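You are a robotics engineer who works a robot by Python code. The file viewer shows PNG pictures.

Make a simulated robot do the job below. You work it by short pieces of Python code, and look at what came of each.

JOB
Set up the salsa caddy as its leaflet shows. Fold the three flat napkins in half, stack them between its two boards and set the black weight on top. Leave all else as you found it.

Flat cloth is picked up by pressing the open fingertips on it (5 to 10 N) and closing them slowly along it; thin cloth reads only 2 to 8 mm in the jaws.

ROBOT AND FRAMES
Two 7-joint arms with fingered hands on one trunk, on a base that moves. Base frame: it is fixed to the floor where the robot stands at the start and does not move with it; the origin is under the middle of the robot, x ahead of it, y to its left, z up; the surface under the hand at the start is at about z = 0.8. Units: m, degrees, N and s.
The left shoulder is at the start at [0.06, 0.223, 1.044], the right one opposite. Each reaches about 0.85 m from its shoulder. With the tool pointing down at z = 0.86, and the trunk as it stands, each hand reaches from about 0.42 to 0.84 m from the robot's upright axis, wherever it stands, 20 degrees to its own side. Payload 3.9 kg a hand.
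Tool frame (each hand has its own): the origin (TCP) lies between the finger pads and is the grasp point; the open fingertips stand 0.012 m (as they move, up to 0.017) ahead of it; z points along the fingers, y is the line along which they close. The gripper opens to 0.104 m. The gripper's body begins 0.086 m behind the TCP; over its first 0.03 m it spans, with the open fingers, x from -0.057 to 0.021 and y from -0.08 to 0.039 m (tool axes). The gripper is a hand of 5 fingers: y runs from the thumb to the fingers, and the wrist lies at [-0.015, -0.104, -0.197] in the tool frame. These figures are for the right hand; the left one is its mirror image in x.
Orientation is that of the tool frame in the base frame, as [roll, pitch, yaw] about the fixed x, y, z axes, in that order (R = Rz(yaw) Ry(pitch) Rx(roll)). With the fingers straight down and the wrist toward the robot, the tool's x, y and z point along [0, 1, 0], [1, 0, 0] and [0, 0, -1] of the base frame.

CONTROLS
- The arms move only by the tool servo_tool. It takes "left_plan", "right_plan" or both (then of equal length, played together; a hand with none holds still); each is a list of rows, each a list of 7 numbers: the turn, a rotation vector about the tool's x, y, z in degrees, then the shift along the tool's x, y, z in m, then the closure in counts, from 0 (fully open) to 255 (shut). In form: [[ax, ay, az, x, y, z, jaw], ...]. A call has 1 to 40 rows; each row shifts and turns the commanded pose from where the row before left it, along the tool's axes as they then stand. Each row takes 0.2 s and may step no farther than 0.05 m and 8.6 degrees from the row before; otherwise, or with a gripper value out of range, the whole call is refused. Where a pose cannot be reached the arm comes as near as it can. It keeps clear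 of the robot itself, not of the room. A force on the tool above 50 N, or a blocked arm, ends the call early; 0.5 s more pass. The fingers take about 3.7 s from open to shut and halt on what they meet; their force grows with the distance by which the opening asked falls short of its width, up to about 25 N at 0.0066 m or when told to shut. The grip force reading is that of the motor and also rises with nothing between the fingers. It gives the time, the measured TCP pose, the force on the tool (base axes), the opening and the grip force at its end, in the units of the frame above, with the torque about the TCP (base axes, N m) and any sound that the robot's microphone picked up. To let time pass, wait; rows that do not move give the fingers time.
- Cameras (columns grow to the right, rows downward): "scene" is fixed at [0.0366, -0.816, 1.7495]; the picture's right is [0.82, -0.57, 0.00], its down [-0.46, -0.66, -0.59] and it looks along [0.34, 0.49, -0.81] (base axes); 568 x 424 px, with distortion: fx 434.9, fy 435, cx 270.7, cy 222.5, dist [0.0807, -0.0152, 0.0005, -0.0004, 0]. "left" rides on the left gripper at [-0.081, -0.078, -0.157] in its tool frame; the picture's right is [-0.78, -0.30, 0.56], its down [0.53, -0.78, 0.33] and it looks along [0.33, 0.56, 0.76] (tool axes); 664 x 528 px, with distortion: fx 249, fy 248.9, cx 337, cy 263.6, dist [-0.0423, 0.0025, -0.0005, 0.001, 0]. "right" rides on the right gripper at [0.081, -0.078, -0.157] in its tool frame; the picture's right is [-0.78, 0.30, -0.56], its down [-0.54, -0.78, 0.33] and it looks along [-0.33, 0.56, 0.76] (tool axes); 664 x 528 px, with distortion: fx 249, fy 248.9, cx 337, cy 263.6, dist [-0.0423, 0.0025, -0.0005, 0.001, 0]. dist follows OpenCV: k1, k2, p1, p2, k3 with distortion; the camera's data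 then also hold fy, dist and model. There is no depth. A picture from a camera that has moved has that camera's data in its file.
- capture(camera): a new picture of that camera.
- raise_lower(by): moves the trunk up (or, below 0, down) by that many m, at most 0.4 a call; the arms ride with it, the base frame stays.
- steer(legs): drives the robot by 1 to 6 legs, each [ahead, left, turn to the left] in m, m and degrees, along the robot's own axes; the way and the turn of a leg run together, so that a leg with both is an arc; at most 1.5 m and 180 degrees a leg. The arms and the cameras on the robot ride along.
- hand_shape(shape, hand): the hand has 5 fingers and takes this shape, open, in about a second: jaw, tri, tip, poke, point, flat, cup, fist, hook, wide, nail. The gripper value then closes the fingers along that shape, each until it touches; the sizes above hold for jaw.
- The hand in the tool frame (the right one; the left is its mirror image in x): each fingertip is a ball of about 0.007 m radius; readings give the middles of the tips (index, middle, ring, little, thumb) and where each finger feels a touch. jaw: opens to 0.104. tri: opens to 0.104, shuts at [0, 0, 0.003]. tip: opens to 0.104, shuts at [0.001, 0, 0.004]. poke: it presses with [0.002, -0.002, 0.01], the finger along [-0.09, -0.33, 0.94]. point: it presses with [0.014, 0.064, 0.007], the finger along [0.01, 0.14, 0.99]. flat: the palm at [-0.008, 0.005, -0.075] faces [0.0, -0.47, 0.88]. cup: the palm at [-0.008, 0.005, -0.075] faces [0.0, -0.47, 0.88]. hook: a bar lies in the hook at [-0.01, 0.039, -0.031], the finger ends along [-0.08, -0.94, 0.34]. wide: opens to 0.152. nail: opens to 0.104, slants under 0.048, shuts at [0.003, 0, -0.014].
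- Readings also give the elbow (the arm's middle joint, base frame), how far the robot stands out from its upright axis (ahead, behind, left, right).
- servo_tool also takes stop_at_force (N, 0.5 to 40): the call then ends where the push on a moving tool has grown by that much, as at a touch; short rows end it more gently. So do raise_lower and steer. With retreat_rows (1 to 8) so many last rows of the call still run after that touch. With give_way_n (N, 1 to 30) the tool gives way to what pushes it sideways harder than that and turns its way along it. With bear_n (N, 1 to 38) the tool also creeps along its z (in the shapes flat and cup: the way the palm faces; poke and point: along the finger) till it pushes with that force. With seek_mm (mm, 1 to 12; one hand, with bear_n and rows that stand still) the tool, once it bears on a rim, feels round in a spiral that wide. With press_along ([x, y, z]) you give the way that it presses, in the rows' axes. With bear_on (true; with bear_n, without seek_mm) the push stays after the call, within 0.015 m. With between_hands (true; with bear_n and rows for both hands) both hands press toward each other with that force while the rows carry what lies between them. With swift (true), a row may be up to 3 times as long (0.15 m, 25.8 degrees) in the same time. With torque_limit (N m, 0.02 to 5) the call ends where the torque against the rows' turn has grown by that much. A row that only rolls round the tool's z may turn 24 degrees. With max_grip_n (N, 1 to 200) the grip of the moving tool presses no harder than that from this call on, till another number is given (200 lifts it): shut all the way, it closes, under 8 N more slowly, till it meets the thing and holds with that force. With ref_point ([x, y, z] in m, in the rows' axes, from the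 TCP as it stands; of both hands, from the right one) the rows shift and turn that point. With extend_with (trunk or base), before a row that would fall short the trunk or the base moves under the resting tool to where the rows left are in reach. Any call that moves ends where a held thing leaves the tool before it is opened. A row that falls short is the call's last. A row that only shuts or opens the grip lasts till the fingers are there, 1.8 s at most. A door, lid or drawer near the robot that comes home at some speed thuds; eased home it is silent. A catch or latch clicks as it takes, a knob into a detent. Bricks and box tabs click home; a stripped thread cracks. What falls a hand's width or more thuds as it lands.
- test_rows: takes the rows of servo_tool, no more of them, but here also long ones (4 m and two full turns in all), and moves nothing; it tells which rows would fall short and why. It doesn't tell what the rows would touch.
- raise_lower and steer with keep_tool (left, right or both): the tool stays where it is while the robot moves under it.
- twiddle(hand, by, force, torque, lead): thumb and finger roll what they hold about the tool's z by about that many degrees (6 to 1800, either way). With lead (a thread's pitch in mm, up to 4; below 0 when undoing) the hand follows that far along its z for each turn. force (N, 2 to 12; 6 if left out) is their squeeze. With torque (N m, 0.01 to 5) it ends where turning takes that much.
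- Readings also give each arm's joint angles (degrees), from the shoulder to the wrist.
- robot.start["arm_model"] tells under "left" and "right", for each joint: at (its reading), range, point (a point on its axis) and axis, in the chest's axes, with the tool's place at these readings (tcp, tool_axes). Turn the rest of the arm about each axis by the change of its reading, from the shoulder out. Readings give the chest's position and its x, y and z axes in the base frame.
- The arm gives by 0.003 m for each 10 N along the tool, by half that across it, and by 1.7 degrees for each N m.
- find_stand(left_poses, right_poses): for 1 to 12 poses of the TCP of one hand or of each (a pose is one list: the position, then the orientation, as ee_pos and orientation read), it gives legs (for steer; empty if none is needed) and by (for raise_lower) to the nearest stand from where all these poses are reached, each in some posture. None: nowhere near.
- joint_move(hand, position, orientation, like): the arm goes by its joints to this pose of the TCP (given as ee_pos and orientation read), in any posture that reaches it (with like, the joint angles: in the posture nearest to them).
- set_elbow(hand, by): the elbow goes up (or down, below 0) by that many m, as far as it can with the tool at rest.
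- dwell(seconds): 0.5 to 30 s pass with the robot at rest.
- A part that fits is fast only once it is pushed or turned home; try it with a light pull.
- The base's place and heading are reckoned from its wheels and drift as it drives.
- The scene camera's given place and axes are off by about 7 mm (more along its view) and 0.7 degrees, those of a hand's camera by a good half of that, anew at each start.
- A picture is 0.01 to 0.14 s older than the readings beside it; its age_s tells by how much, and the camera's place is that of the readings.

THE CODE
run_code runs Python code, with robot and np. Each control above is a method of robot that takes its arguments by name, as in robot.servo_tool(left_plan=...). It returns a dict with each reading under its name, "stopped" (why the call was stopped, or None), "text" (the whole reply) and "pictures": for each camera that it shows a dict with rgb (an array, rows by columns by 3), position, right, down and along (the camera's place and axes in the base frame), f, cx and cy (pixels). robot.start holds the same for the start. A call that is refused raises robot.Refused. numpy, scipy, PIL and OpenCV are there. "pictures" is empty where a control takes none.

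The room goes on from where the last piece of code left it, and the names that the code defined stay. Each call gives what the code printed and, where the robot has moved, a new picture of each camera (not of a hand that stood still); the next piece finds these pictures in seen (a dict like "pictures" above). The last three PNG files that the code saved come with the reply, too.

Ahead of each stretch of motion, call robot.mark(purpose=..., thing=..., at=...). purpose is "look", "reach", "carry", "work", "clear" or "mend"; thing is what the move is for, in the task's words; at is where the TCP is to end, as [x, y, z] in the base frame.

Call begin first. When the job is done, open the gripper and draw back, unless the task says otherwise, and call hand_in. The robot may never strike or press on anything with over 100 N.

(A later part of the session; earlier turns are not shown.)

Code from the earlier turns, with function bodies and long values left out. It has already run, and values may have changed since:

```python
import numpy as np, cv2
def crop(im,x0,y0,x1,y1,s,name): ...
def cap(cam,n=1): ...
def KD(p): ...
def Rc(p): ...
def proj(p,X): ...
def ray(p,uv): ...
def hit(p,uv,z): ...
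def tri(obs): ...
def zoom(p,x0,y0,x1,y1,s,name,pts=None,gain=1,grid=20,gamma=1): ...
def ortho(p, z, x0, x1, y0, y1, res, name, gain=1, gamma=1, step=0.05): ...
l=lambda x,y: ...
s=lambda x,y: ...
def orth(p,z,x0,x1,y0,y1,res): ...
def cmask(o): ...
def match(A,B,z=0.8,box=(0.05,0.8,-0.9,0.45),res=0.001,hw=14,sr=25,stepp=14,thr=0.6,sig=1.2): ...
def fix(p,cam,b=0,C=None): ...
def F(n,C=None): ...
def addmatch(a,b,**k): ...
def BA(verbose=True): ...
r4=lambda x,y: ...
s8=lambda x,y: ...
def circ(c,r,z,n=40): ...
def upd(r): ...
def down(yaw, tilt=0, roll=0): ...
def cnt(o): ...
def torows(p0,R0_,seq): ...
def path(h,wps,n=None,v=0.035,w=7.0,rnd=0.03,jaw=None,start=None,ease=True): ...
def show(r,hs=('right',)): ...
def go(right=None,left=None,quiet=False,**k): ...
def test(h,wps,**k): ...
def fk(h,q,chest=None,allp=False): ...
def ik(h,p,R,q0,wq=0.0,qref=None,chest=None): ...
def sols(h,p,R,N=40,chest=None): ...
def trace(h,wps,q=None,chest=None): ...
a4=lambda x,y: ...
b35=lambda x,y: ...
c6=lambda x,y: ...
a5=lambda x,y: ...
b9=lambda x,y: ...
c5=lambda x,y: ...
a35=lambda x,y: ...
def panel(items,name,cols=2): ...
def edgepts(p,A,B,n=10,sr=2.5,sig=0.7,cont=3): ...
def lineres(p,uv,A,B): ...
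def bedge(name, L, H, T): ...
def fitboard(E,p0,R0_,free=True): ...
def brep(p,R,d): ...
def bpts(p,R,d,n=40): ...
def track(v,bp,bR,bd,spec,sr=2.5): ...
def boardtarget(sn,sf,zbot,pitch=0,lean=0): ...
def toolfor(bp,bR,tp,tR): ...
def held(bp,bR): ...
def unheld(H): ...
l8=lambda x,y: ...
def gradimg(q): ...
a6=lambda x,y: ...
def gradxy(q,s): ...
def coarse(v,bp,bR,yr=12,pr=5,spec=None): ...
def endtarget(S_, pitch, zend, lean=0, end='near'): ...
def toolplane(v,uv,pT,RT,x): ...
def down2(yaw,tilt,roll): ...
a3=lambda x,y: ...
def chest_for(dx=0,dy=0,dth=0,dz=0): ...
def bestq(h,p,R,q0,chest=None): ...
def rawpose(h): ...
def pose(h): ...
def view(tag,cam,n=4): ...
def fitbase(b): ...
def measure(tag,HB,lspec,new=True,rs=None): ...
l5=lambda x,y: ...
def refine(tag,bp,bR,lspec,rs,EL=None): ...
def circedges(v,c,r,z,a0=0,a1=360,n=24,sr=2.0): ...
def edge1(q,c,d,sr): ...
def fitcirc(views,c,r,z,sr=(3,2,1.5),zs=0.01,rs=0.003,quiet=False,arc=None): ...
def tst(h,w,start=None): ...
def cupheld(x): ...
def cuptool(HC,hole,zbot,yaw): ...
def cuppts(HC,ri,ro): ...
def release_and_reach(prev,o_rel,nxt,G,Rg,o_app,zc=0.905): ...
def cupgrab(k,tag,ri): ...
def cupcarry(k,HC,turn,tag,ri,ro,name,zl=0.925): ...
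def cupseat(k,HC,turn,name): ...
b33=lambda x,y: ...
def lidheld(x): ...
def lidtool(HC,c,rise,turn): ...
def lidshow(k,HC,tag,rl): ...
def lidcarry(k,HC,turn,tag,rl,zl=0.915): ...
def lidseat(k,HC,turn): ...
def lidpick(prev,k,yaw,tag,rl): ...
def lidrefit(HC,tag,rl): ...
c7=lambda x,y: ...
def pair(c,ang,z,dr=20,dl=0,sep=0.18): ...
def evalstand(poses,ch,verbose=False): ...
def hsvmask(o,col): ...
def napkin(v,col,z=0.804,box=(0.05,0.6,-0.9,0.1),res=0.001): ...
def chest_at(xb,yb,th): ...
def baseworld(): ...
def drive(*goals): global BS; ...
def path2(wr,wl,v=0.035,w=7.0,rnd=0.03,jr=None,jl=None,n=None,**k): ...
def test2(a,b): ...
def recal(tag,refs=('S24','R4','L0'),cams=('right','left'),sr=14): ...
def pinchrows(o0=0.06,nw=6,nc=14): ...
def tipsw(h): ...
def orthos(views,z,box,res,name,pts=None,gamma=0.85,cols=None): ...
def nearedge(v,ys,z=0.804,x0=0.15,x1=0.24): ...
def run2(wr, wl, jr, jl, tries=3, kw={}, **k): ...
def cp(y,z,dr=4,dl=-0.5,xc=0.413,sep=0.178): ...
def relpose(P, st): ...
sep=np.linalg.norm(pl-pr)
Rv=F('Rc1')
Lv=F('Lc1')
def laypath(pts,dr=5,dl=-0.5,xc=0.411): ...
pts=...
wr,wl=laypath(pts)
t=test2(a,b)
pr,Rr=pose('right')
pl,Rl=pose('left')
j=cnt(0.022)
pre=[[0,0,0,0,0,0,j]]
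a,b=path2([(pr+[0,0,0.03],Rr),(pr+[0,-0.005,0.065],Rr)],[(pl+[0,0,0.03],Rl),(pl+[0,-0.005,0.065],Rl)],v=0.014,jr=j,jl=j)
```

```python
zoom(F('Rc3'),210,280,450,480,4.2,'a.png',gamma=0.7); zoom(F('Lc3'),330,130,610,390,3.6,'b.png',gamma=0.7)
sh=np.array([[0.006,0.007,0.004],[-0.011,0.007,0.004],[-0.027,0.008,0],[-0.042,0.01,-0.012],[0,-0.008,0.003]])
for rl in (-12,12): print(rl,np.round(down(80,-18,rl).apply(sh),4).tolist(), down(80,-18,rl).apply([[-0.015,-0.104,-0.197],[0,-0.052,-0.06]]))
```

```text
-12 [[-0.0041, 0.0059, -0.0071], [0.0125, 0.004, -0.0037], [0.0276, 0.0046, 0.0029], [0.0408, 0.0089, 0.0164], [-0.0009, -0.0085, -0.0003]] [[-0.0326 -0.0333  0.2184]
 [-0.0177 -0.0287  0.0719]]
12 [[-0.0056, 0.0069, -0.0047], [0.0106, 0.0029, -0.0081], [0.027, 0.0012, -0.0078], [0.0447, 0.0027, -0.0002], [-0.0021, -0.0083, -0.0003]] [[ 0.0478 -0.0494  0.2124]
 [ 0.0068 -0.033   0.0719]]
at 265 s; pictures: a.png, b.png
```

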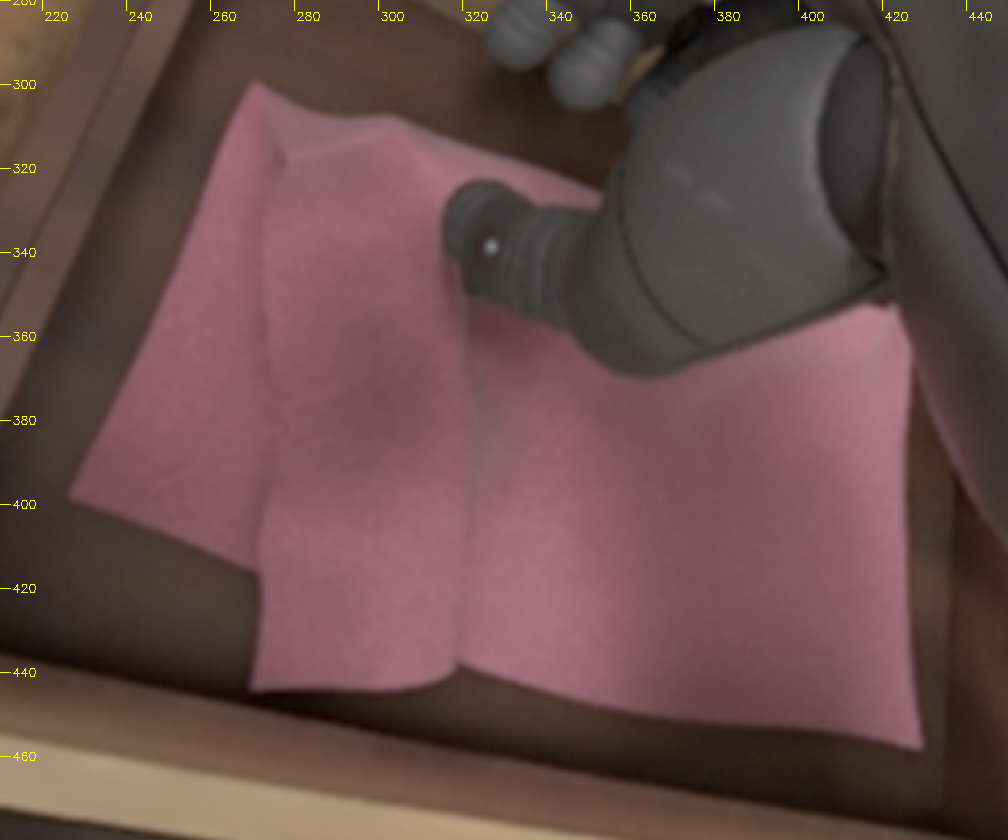

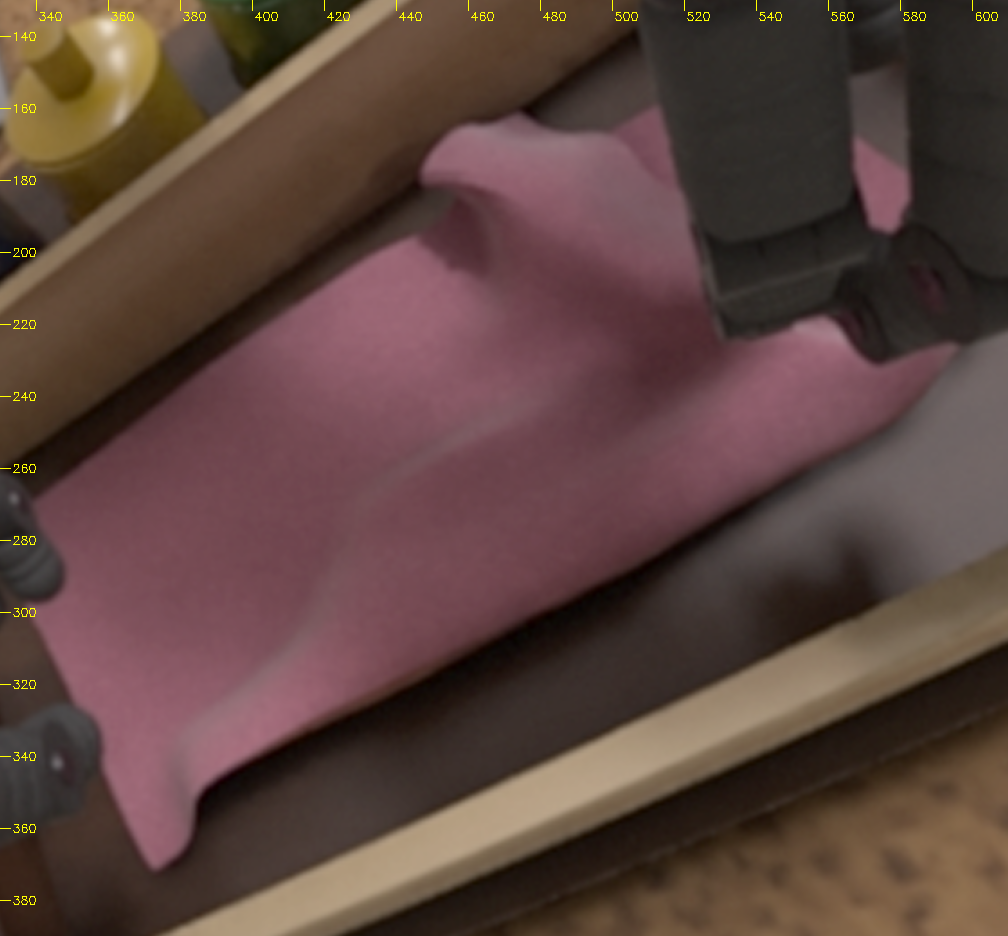

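```python
Rs=down(80,-20,-12); s0=np.array([0.347,0.208,0.836]); s1=np.array([0.306,0.212,0.836])
robot.mark(purpose='work',thing='pink napkin',at=s1.tolist())
w=[(s0+[0,0.012,0.045],Rs),(s0,Rs)]
t=tst('right',w+[(s1,Rs)]); print(t)
if t.startswith('every'):
    r=go(right=path('right',w,v=0.018,w=6,rnd=0.012,jaw=255))
    print(tipsw('right')[0])
    p,R=pose('right')
    rows=[[0,0,0,0,0,0,255]]*4+path('right',[(p+(s1-s0),R)],n=7,jaw=255)
    r=go(right=rows,bear_n=2.5); print(tipsw('right')[0])
    view('Rc4','right',3); view('Lc4','left',3)
    orthos(['Rc4','Lc4'],0.818,(0.23,0.60,0.10,0.40),0.0005,'a.png',pts=[pose('right')[0],pose('left')[0]])
```

```text
every row is in reach
t 267.4 stopped None
right [0.3498, 0.2065, 0.8358] [-159.7, 11.4, 174.3] F [0.3, 0.3, -0.2] T [-0.04, 0.04, 0.01] open 0.0 grip 7.0 
  q [103.3, 1.7, -111.2, 100.9, -104.3, 57.1, -152.6] elb [0.366, -0.099, 1.169]
  | right joints allow a turn about the tool's z of: [100.0, -10.0]
[0.3433 0.2115 0.8293]
t 270.6 stopped None
right [0.311, 0.2065, 0.8271] [-159.8, 11.5, 174.2] F [1.8, 0.1, 4.5] T [-0.04, 0.07, 0.01] open 0.0 grip 7.7 
  q [102.7, -0.3, -111.6, 106.3, -108.8, 58.7, -143.9] elb [0.364, -0.087, 1.166]
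  | right joints allow a turn about the tool's z of: [90.0, -10.0]
[0.3043 0.211  0.8216]
at 274 s; pictures: scene, right, a.png
```

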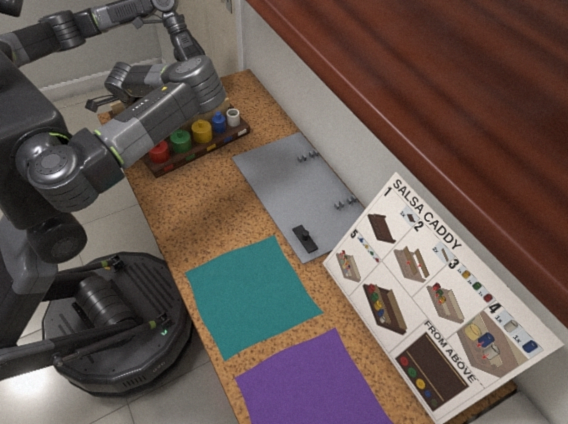

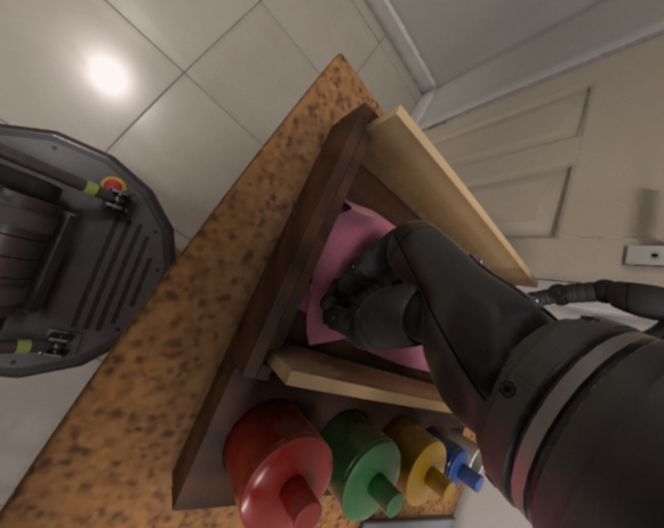

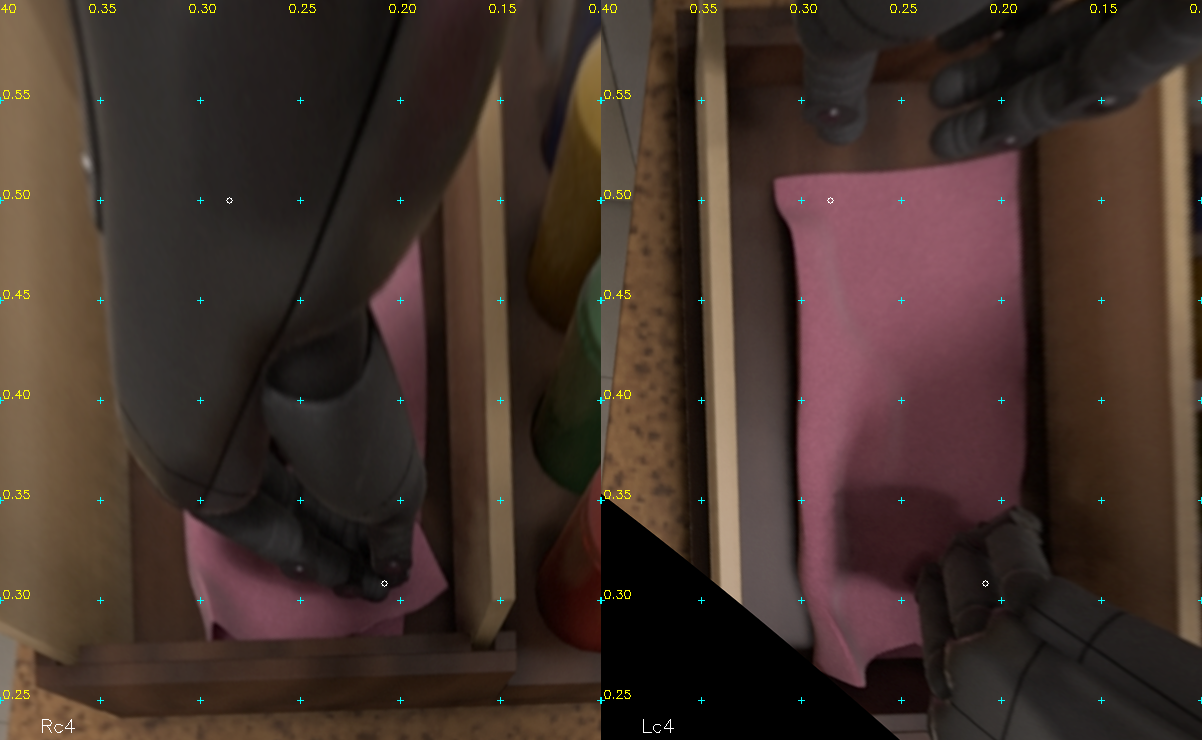

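```python
p,R=pose('right'); tgt=np.array([0.322,0.225,0.925])
robot.mark(purpose='clear',thing='pink napkin',at=tgt.tolist())
r=go(right=path('right',[(p+[0,0.004,0.03],R),(tgt,down(82))],v=0.02,w=5,rnd=0.012,jaw=cnt(0.039)))
view('Rc5','right',4); view('Lc5','left',4)
orthos(['Rc5','Lc5'],0.818,(0.23,0.60,0.10,0.40),0.0005,'a.png')
zoom(F('Rc5'),200,200,440,420,4.2,'b.png',gamma=0.7)
```

```text
t 277.0 stopped None
right [0.3235, 0.2239, 0.9235] [-179.9, -0.1, 172.3] F [0.0, 0.3, -0.6] T [0.01, 0.0, -0.01] open 0.0387 grip 0.1 
  q [103.1, 15.8, -99.4, 111.9, -101.7, 46.5, -151.7] elb [0.369, -0.178, 1.171]
  | right joints allow a turn about the tool's z of: [360.0, -10.0]
at 277 s; pictures: scene, right, a.png, b.png
```

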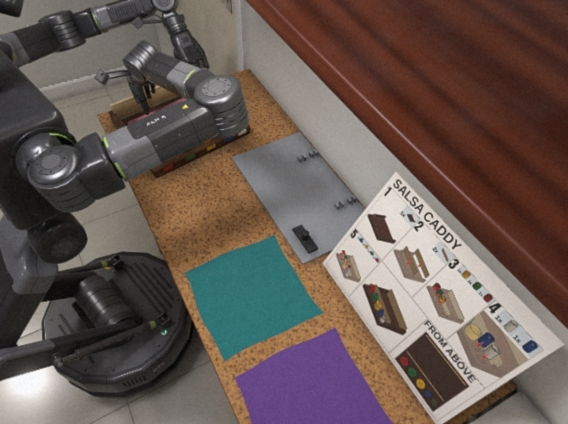

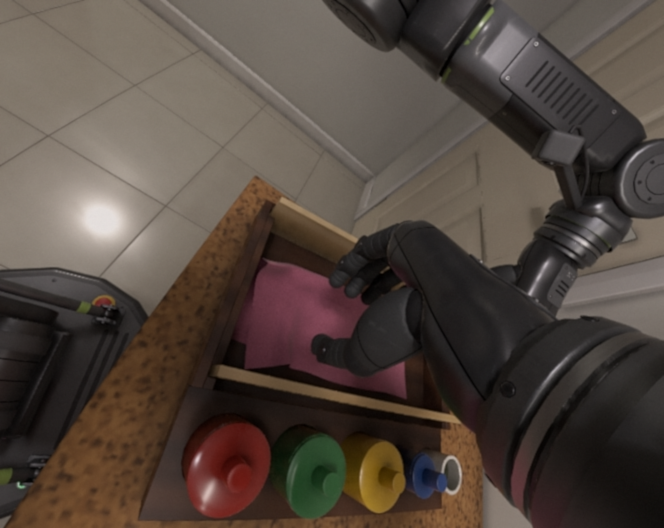

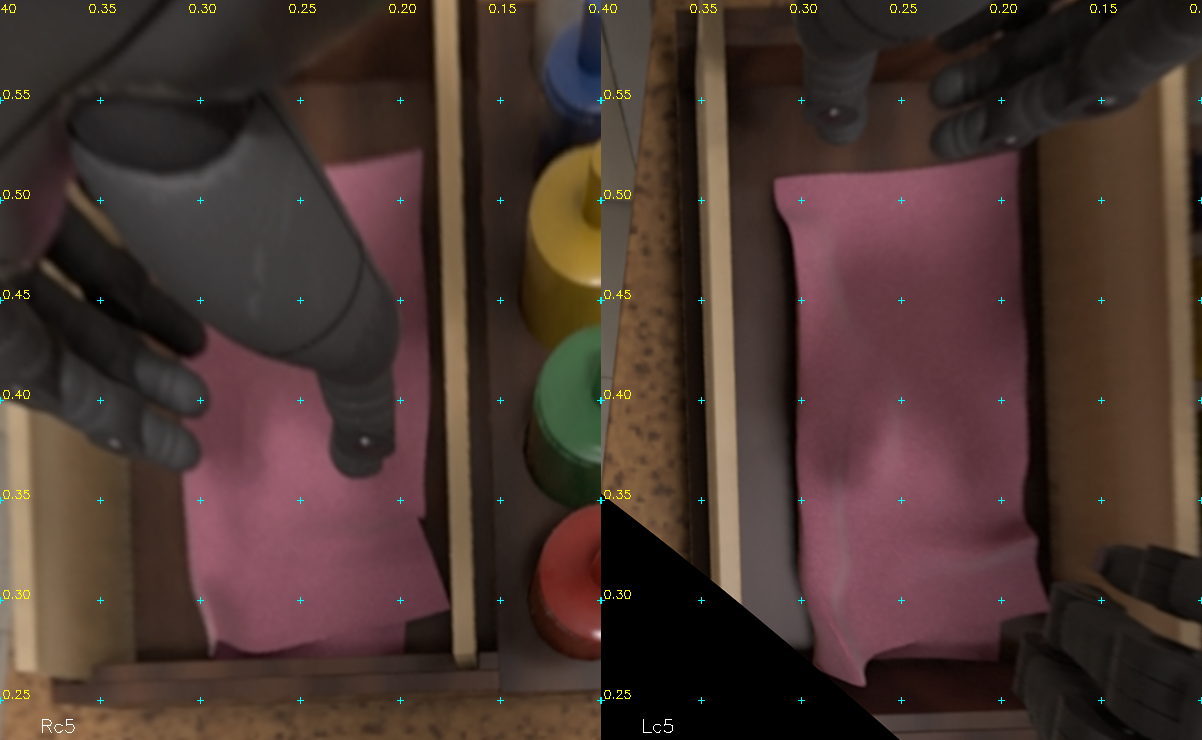

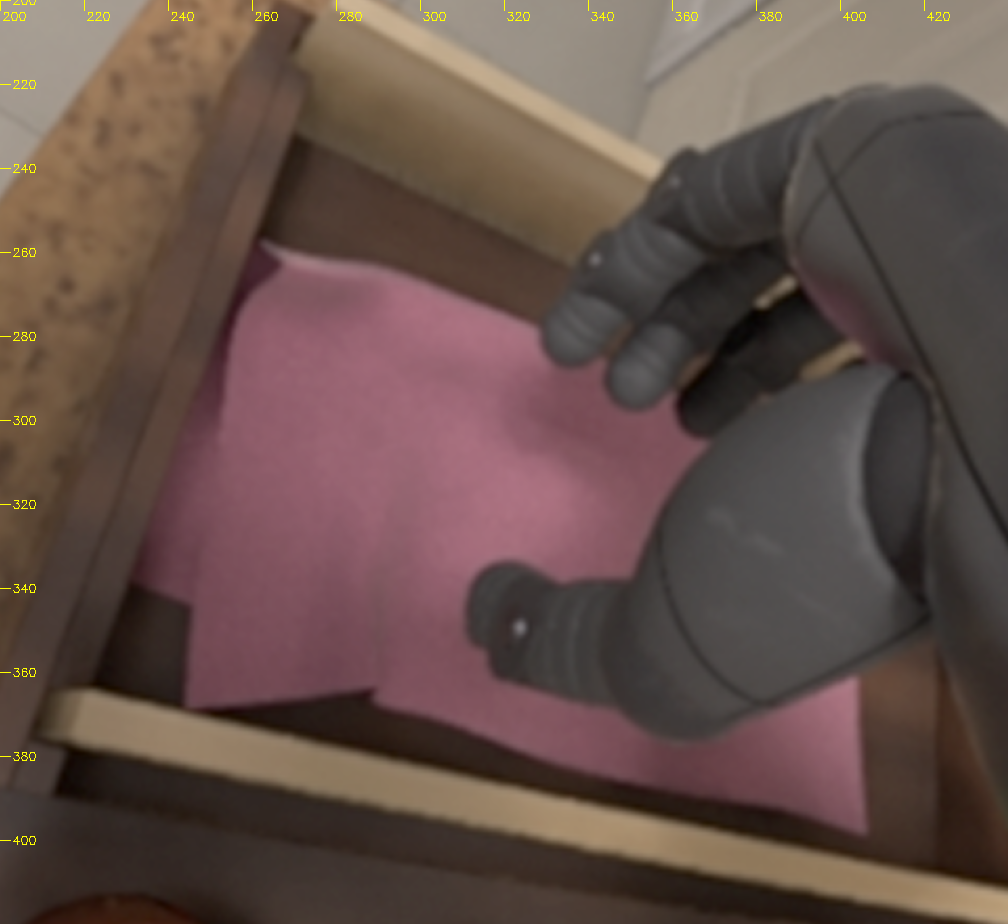

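```python
view('St0','scene',4)
napkin('St0','teal'); 
S=F('St0')
for uv in [(322,263),(380,343),(436,422)]: print(uv,hit(S,uv,0.8023))
ortho(S,0.804,0.08,0.52,-0.80,-0.22,0.0007,'a.png')
```

```text
St0 teal centroid [ 0.2805 -0.3925] side 0.24384421256203723 corners [[0.419, -0.291], [0.389, -0.531], [0.147, -0.497], [0.18, -0.26]]
(322, 263) [ 0.4751 -0.4276  0.8023]
(380, 343) [ 0.4529 -0.6611  0.8023]
(436, 422) [ 0.4335 -0.8399  0.8023]
at 277 s; pictures: a.png
```

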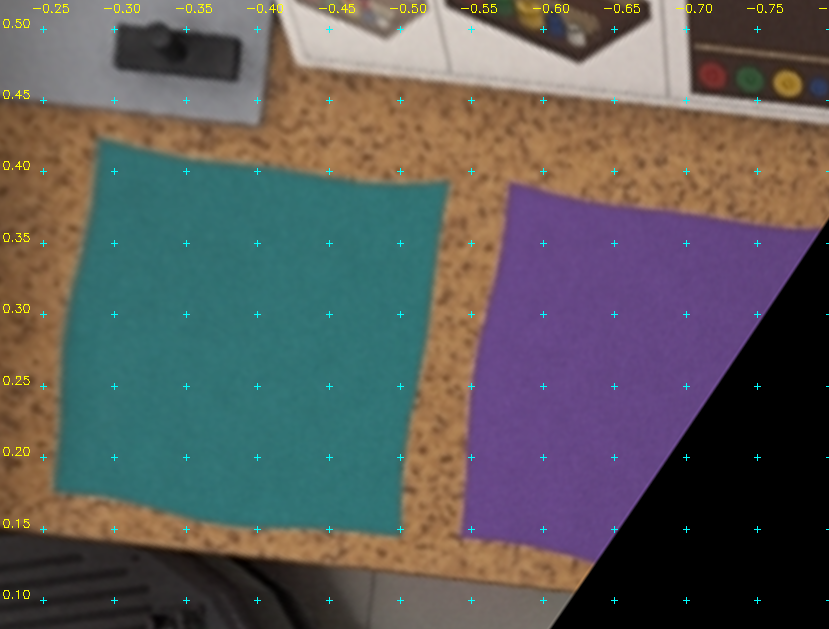

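```python
sep=0.21
PR,PL=pair((0.2765,-0.3935),-7.5,0.93,5,-0.5,sep); STT=np.array([-0.166,-0.438,-2.5])
robot.mark(purpose='reach',thing='teal napkin',at=[PR[0][0],PR[0][1],0.813])
wr,wl=relpose(PR,STT),relpose(PL,STT); print(wr[0],wl[0])
pl,Rl=pose('left'); j=cnt(0.039)
a,b=path2([wr],[(pl+[0,-0.015,0.03],Rl),wl],v=0.025,jr=j,jl=j); t=test2(a,b); print(t.split('\n')[0])
if t.startswith('every'):
    go(right=a,left=b,quiet=True)
    r=drive(STT); show(r,('right','left'))
    recal('t1',refs=('St0','S24'))
    print(pose('right')[0],pose('left')[0],baseworld())
    orthos(['Rt1','Lt1'],0.804,(0.10,0.46,-0.58,-0.22),0.0006,'a.png',pts=[PR[0],PL[0]])
```

```text
[0.3018 0.1853 0.93  ] [0.5116 0.1945 0.93  ]
every row is in reach
legs [[-0.167, -0.501, -10.008]] stopped None base [-0.1669 -0.4414 -1.8922]
t 282.0 stopped None
right [0.1735, -0.3806, 0.9295] [179.9, 0.0, 168.3] F [0.4, 0.3, -0.7] T [0.01, 0.04, 0.02] open 0.0387 grip 0.1 
  q [103.7, 22.9, -98.9, 119.6, -98.5, 45.9, -158.2] elb [0.165, -0.788, 1.172]
left [0.3824, -0.4049, 0.9291] [-179.9, -0.1, -7.0] F [-0.1, 0.1, 0.4] T [0.0, -0.04, 0.02] open 0.0369 grip 0.0 
  q [78.4, 22.7, -59.6, 70.7, 96.4, -83.9, -51.9] elb [0.178, -0.122, 1.05]
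Rt1 St0 631 med [ 0.1956 -0.6996] mad [0.3277 0.8007]
Rt1 S24 266 med [ 0.6515 -0.5695] mad [0.9098 0.9854]
Lt1 St0 101 med [-0.3853  0.3429] mad [0.3853 0.5945]
Lt1 S24 93 med [-0.3645  0.6867] mad [0.3645 0.7154]
base 5 [ 0.0038 -0.0025 -0.0098] [0.0001 0.0001 0.0002]
[ 0.1735 -0.3848  0.9295] [ 0.3822 -0.4111  0.9291] [-0.1628 -0.4453 -2.2595]
at 282 s; pictures: scene, right, left, a.png
```

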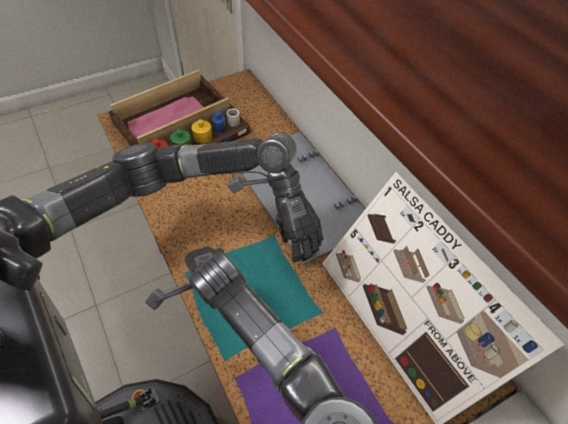

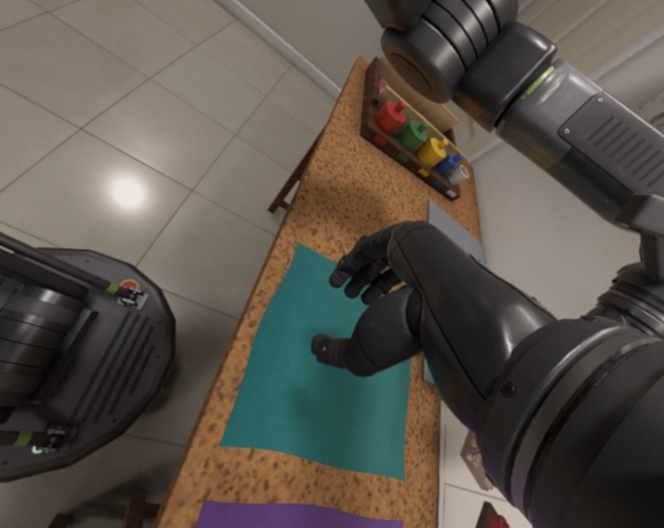

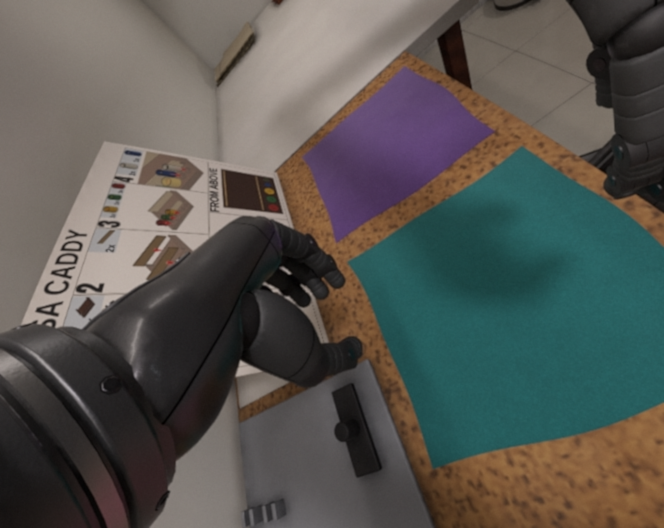

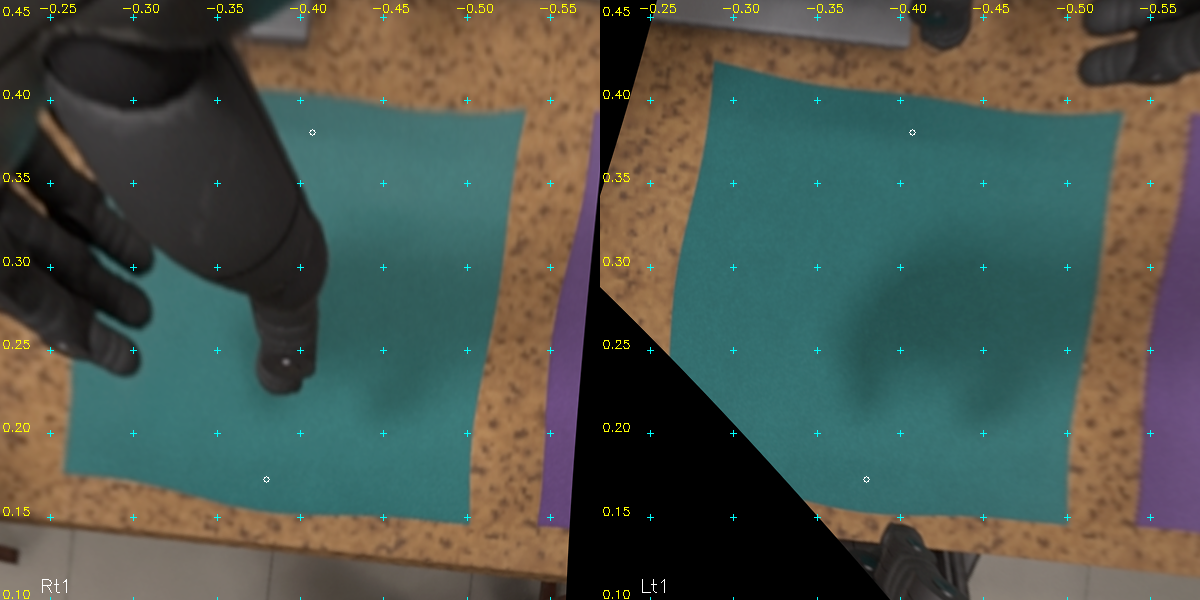

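```python
def pinchat(PR,PL,thing):
    robot.mark(purpose='reach',thing=thing,at=[PR[0][0],PR[0][1],0.812])
    j=cnt(0.039); z=0.8165
    a,b=path2([(np.r_[PR[0][:2],0.85],PR[1]),(np.r_[PR[0][:2],z],PR[1])],[(np.r_[PL[0][:2],0.85],PL[1]),(np.r_[PL[0][:2],z],PL[1])],v=0.02,jr=j,jl=j)
    r=go(right=a,left=b,quiet=True); print(pose('right')[0],pose('left')[0])
    if r['stopped']: return r
    robot.mark(purpose='work',thing=thing,at=[PR[0][0],PR[0][1],0.812])
    rows=[[0,0,0,0,0,0,j]]*6+[[0,0,0,0,0,0,255]]*5
    return go(right=rows,left=rows,bear_n=6,max_grip_n=7)
r=pinchat(PR,PL,'teal napkin')
print(tipsw('right')); print(tipsw('left'))
view('Rt2','right',3); view('Lt2','left',3)
zoom(F('Rt2'),200,180,520,500,3,'a.png',gamma=0.8); zoom(F('Lt2'),250,100,664,500,2.4,'b.png',gamma=0.8); orthos(['Rt2','Lt2'],0.804,(0.10,0.46,-0.58,-0.22),0.0006,'c.png',pts=[pose('right')[0],pose('left')[0]])
```

```text
[ 0.1714 -0.3807  0.8167] [ 0.3798 -0.4082  0.8169]
t 288.6 stopped None
right [0.1719, -0.3765, 0.8134] [179.6, 0.2, 168.4] F [0.6, 0.4, 5.6] T [-0.03, -0.05, 0.04] open 0.0 grip 7.3 
  q [89.4, 20.3, -107.0, 115.0, -118.8, 40.2, -154.0] elb [0.171, -0.775, 1.092]
left [0.38, -0.4038, 0.812] [180.0, -0.3, -7.7] F [-2.0, -1.3, 6.9] T [0.0, -0.09, -0.01] open 0.0 grip 7.2 
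  q [67.4, 21.6, -61.0, 66.3, 91.7, -76.2, -61.8] elb [0.16, -0.128, 0.993]
  | left_touch: [-, -, -, -, [-0.0029, -0.0119, 0.0128]]
  | left joints allow a turn about the tool's z of: [50.0, -220.0]
  | right joints allow a turn about the tool's z of: [360.0, -10.0]
[[ 0.1679 -0.37    0.8102]
 [ 0.1837 -0.3778  0.8094]
 [ 0.1988 -0.3866  0.8127]
 [ 0.2132 -0.3879  0.8253]
 [ 0.1707 -0.386   0.81  ]]
[[ 0.3719 -0.4174  0.8088]
 [ 0.3907 -0.415   0.8088]
 [ 0.4074 -0.4138  0.8125]
 [ 0.4222 -0.418   0.8235]
 [ 0.3813 -0.4012  0.8074]]
at 289 s; pictures: scene, right, left, a.png, b.png, c.png
```

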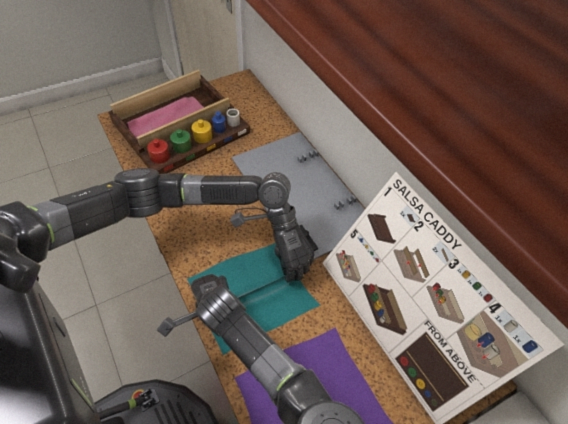

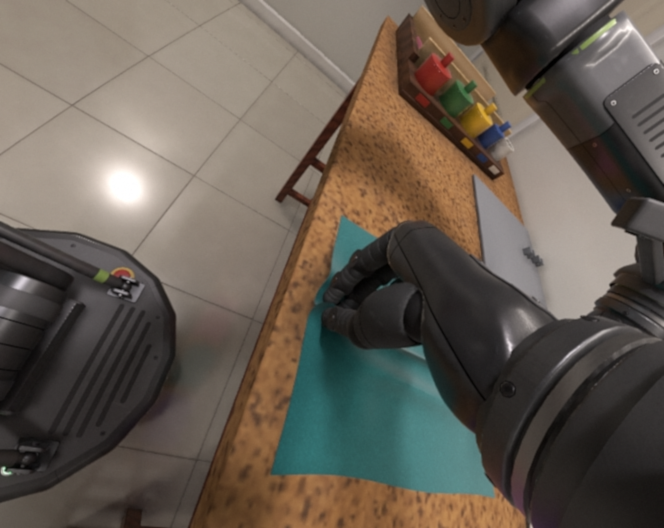

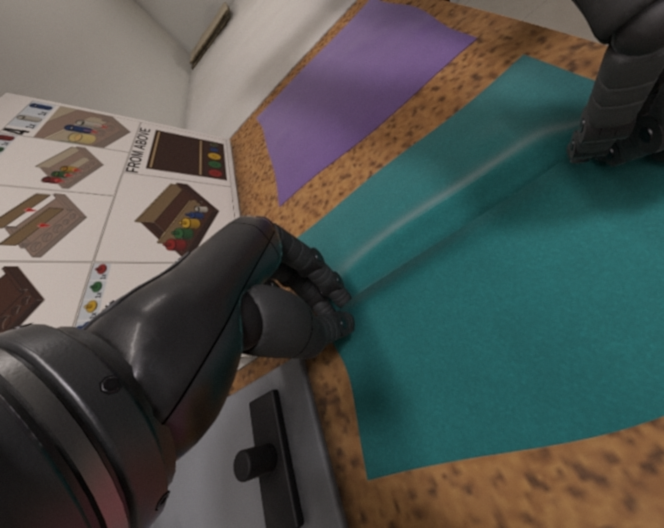

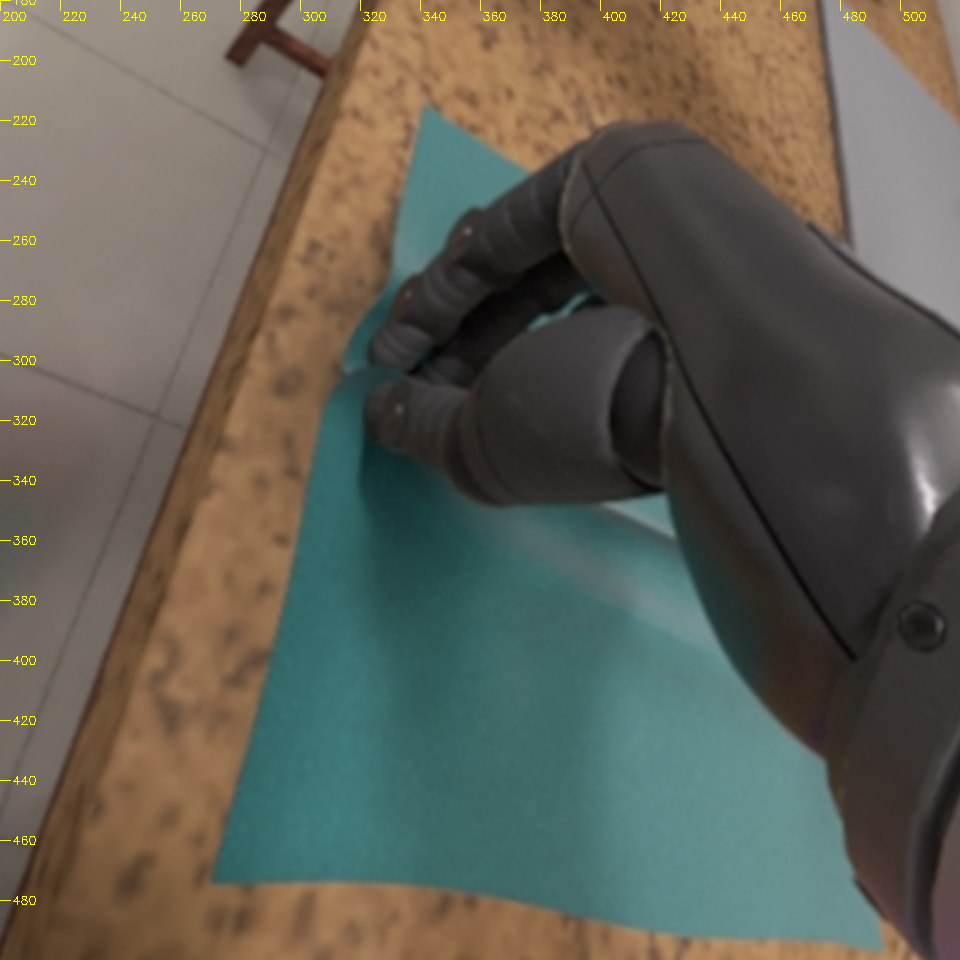

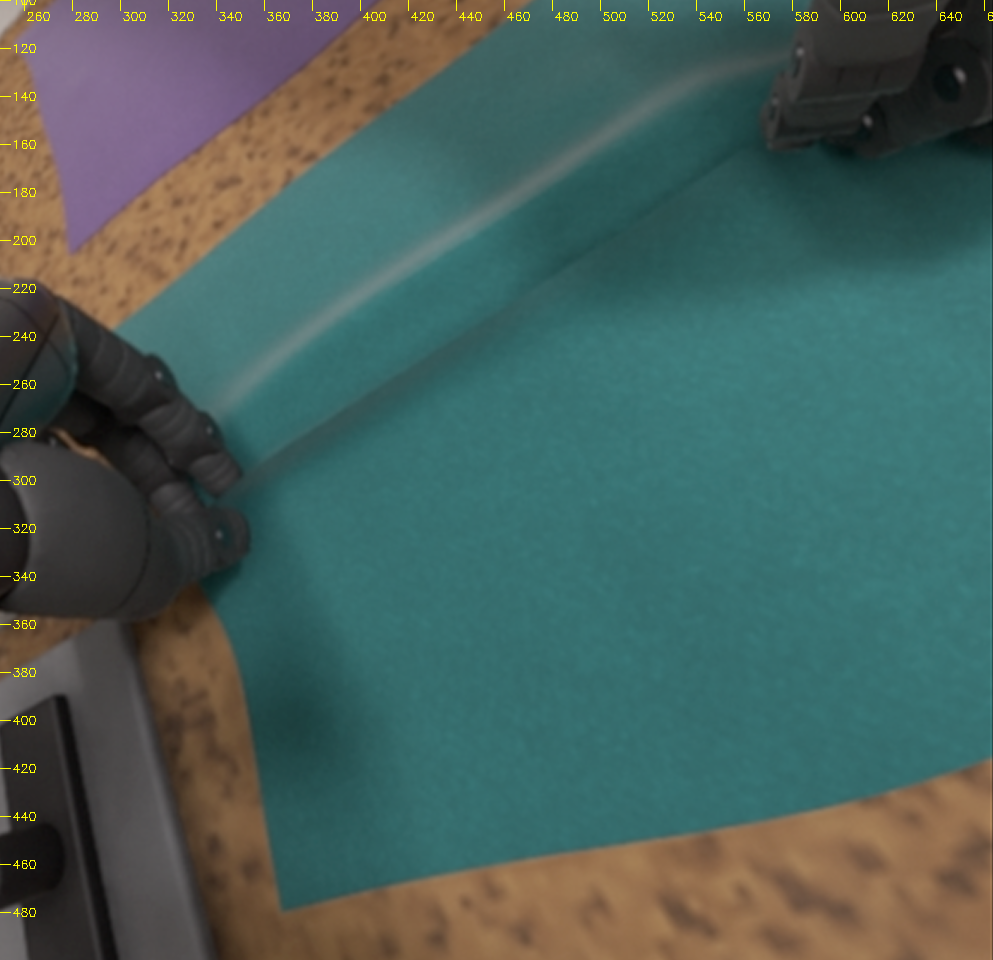

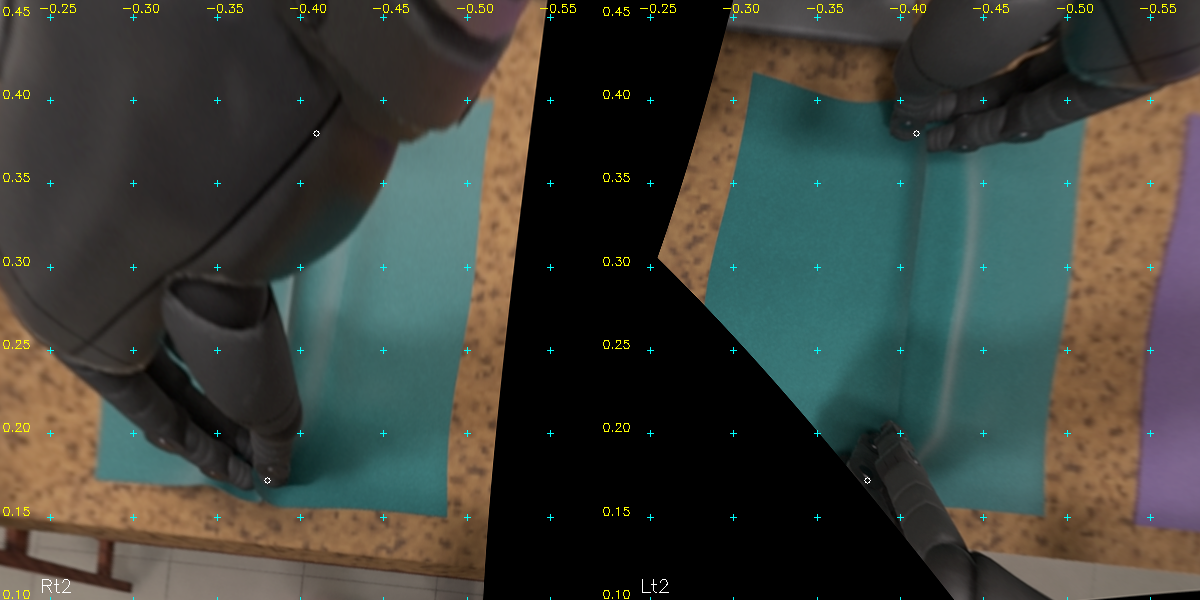

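```python
pr,Rr=pose('right'); pl,Rl=pose('left'); sep=np.linalg.norm((pl-pr)[:2])+0.002; print(sep)
STC=np.array([-0.025,0.08,6.5]); XC=0.402
PR,PL=cp(0.215,1.02,dr=5,dl=-0.5,xc=XC,sep=sep)
robot.mark(purpose='carry',thing='teal napkin',at=PR[0].tolist())
wr,wl=relpose(PR,STC),relpose(PL,STC); print(wr[0],wl[0])
up=np.array([0,0,0.12])
a,b=path2([(pr+up,Rr),wr],[(pl+up,Rl),wl],v=0.018,jr=255,jl=255); t=test2(a,b); print(len(a),t.split('\n')[0])
if t.startswith('every'):
    r=go(right=a,left=b)
    view('Rt3','right',3); view('Lt3','left',3)
    zoom(F('Rt3'),230,250,470,440,4.2,'a.png',gamma=0.7); zoom(F('Lt3'),290,110,664,400,2.8,'b.png',gamma=0.7)
```

```text
0.21188306268015053
[ 0.1745 -0.3642  1.02  ] [ 0.3849 -0.3899  1.02  ]
15 every row is in reach
t 292.0 stopped None
right [0.1758, -0.3596, 1.0168] [-179.7, -0.1, 168.3] F [1.9, 0.2, -0.5] T [-0.01, 0.01, 0.02] open 0.0 grip 6.9 
  q [110.4, 19.2, -89.4, 113.8, -84.5, 53.9, -162.0] elb [0.163, -0.768, 1.214]
left [0.3859, -0.382, 1.0164] [-180.0, 0.0, -6.5] F [-1.8, 0.0, 0.1] T [0.01, -0.02, 0.0] open 0.0 grip 7.1 
  q [85.6, 22.9, -54.5, 68.0, 99.0, -92.9, -49.4] elb [0.185, -0.12, 1.091]
  | left joints allow a turn about the tool's z of: [40.0, -210.0]
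  | right joints allow a turn about the tool's z of: [150.0, 0.0]
at 292 s; pictures: scene, right, left, a.png, b.png
```

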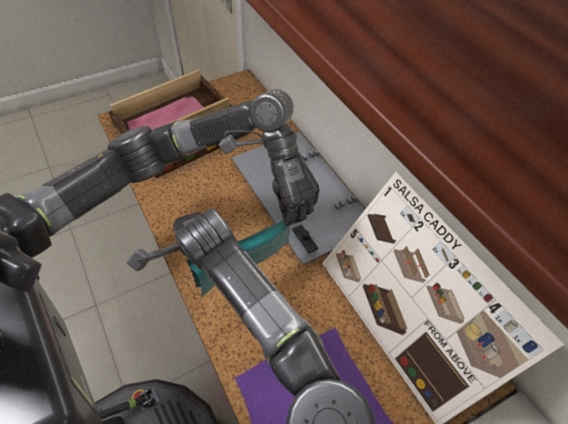

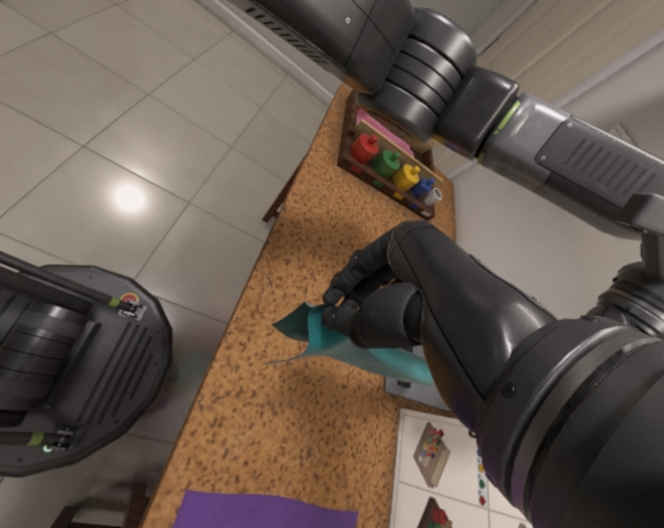

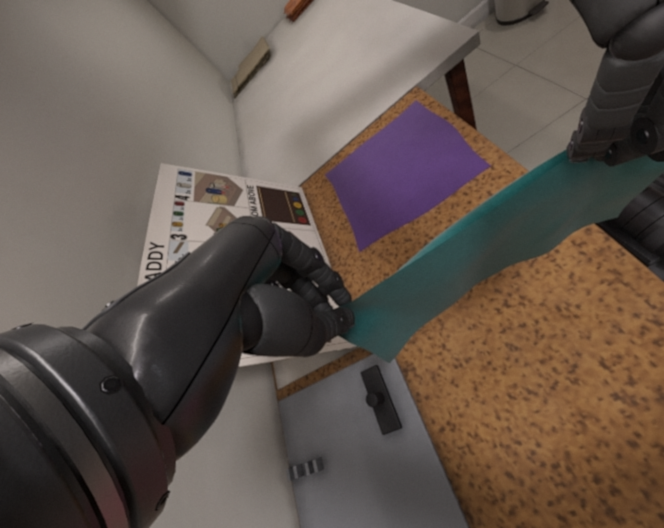

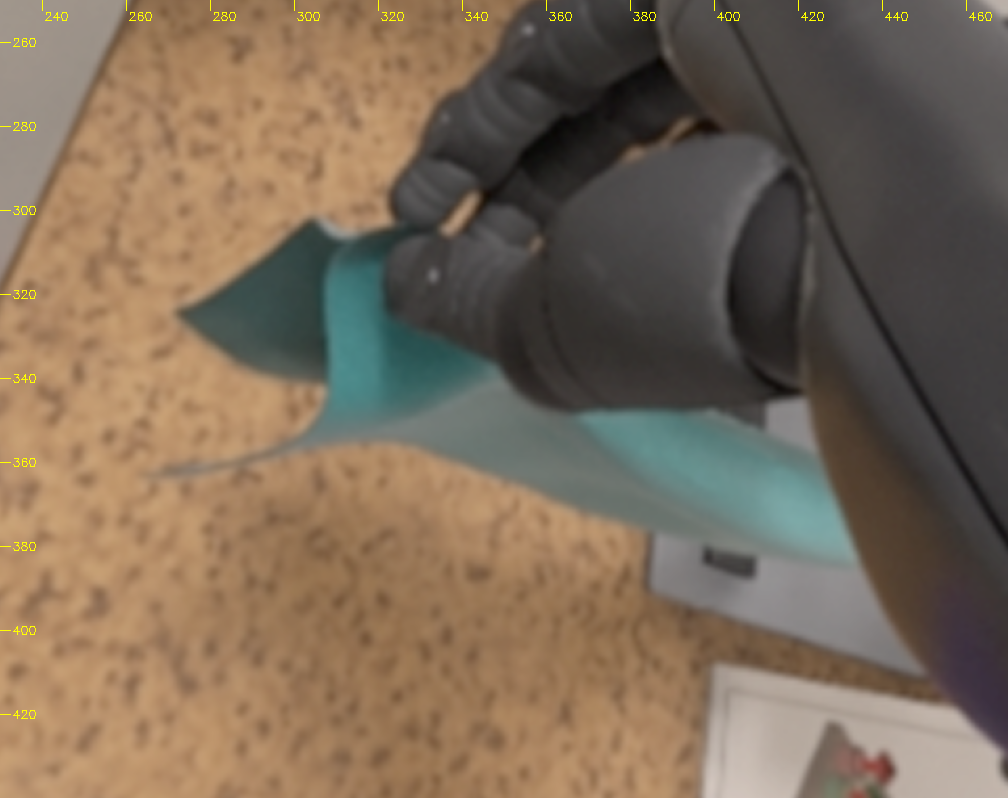

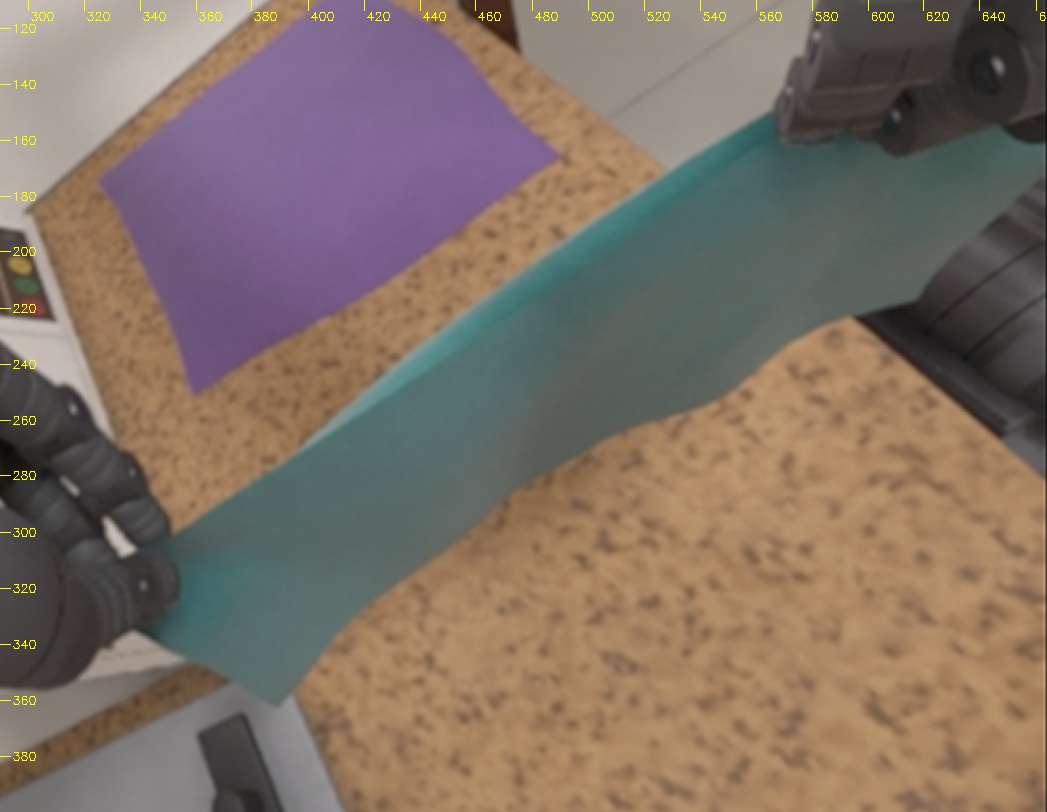

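```python
r=drive(STC); show(r,('right','left'))
recal('c6',refs=('St0','S24','Rc1'))
print(pose('right')[0],pose('left')[0],baseworld())
Rv=F('Rc6'); Lv=F('Lc6')
for uv in [(265,363),(272,325),(320,355),(400,378)]:
    print('R',uv,[np.round(hit(Rv,uv,z),3).tolist() for z in (0.90,0.915)])
for uv in [(390,362),(420,326),(500,268),(600,222)]:
    print('L',uv,[np.round(hit(Lv,uv,z),3).tolist() for z in (0.90,0.915)])
```

```text
legs [[0.157, 0.521, 8.759]] stopped None base [-0.0205  0.0731  6.3405]
t 296.2 stopped None
right [0.2943, 0.2154, 1.0166] [-179.6, -0.2, 176.8] F [1.8, 0.4, -0.6] T [0.01, -0.01, 0.02] open 0.0 grip 6.7 
  q [110.4, 19.2, -89.4, 113.7, -84.5, 53.9, -161.9] elb [0.3421, -0.19, 1.214]
left [0.5055, 0.2239, 1.0164] [180.0, 0.0, 2.1] F [-1.9, -0.2, 0.2] T [0.02, -0.02, 0.0] open 0.0 grip 6.9 
  q [85.6, 22.9, -54.5, 68.0, 99.0, -92.9, -49.3] elb [0.268, 0.453, 1.091]
Rc6 St0 215 med [ 0.8797 -0.4865] mad [0.8868 0.5061]
Rc6 S24 174 med [ 0.9847 -0.5037] mad [0.9847 0.5441]
Rc6 Rc1 239 med [0.0635 0.0174] mad [0.113  0.1155]
Lc6 St0 652 med [-0.316   0.0561] mad [0.3567 0.2688]
Lc6 S24 182 med [-0.3803  0.3918] mad [0.7178 0.6043]
Lc6 Rc1 103 med [-1.4747  0.5431] mad [1.4747 0.5863]
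base 6 [ 0.0021  0.0022 -0.0146] [0.0001 0.0001 0.0002]
[0.2995 0.2133 1.0166] [0.5108 0.2187 1.0164] [-0.0218  0.0779  6.0637]
R (265, 363) [[0.299, 0.173, 0.9], [0.295, 0.171, 0.915]]
R (272, 325) [[0.291, 0.214, 0.9], [0.287, 0.21, 0.915]]
R (320, 355) [[0.361, 0.203, 0.9], [0.353, 0.2, 0.915]]
R (400, 378) [[0.5, 0.216, 0.9], [0.485, 0.212, 0.915]]
L (390, 362) [[0.531, 0.246, 0.9], [0.525, 0.249, 0.915]]
L (420, 326) [[0.484, 0.225, 0.9], [0.481, 0.229, 0.915]]
L (500, 268) [[0.388, 0.209, 0.9], [0.391, 0.213, 0.915]]
L (600, 222) [[0.301, 0.213, 0.9], [0.308, 0.218, 0.915]]
at 297 s; pictures: scene, right, left
```

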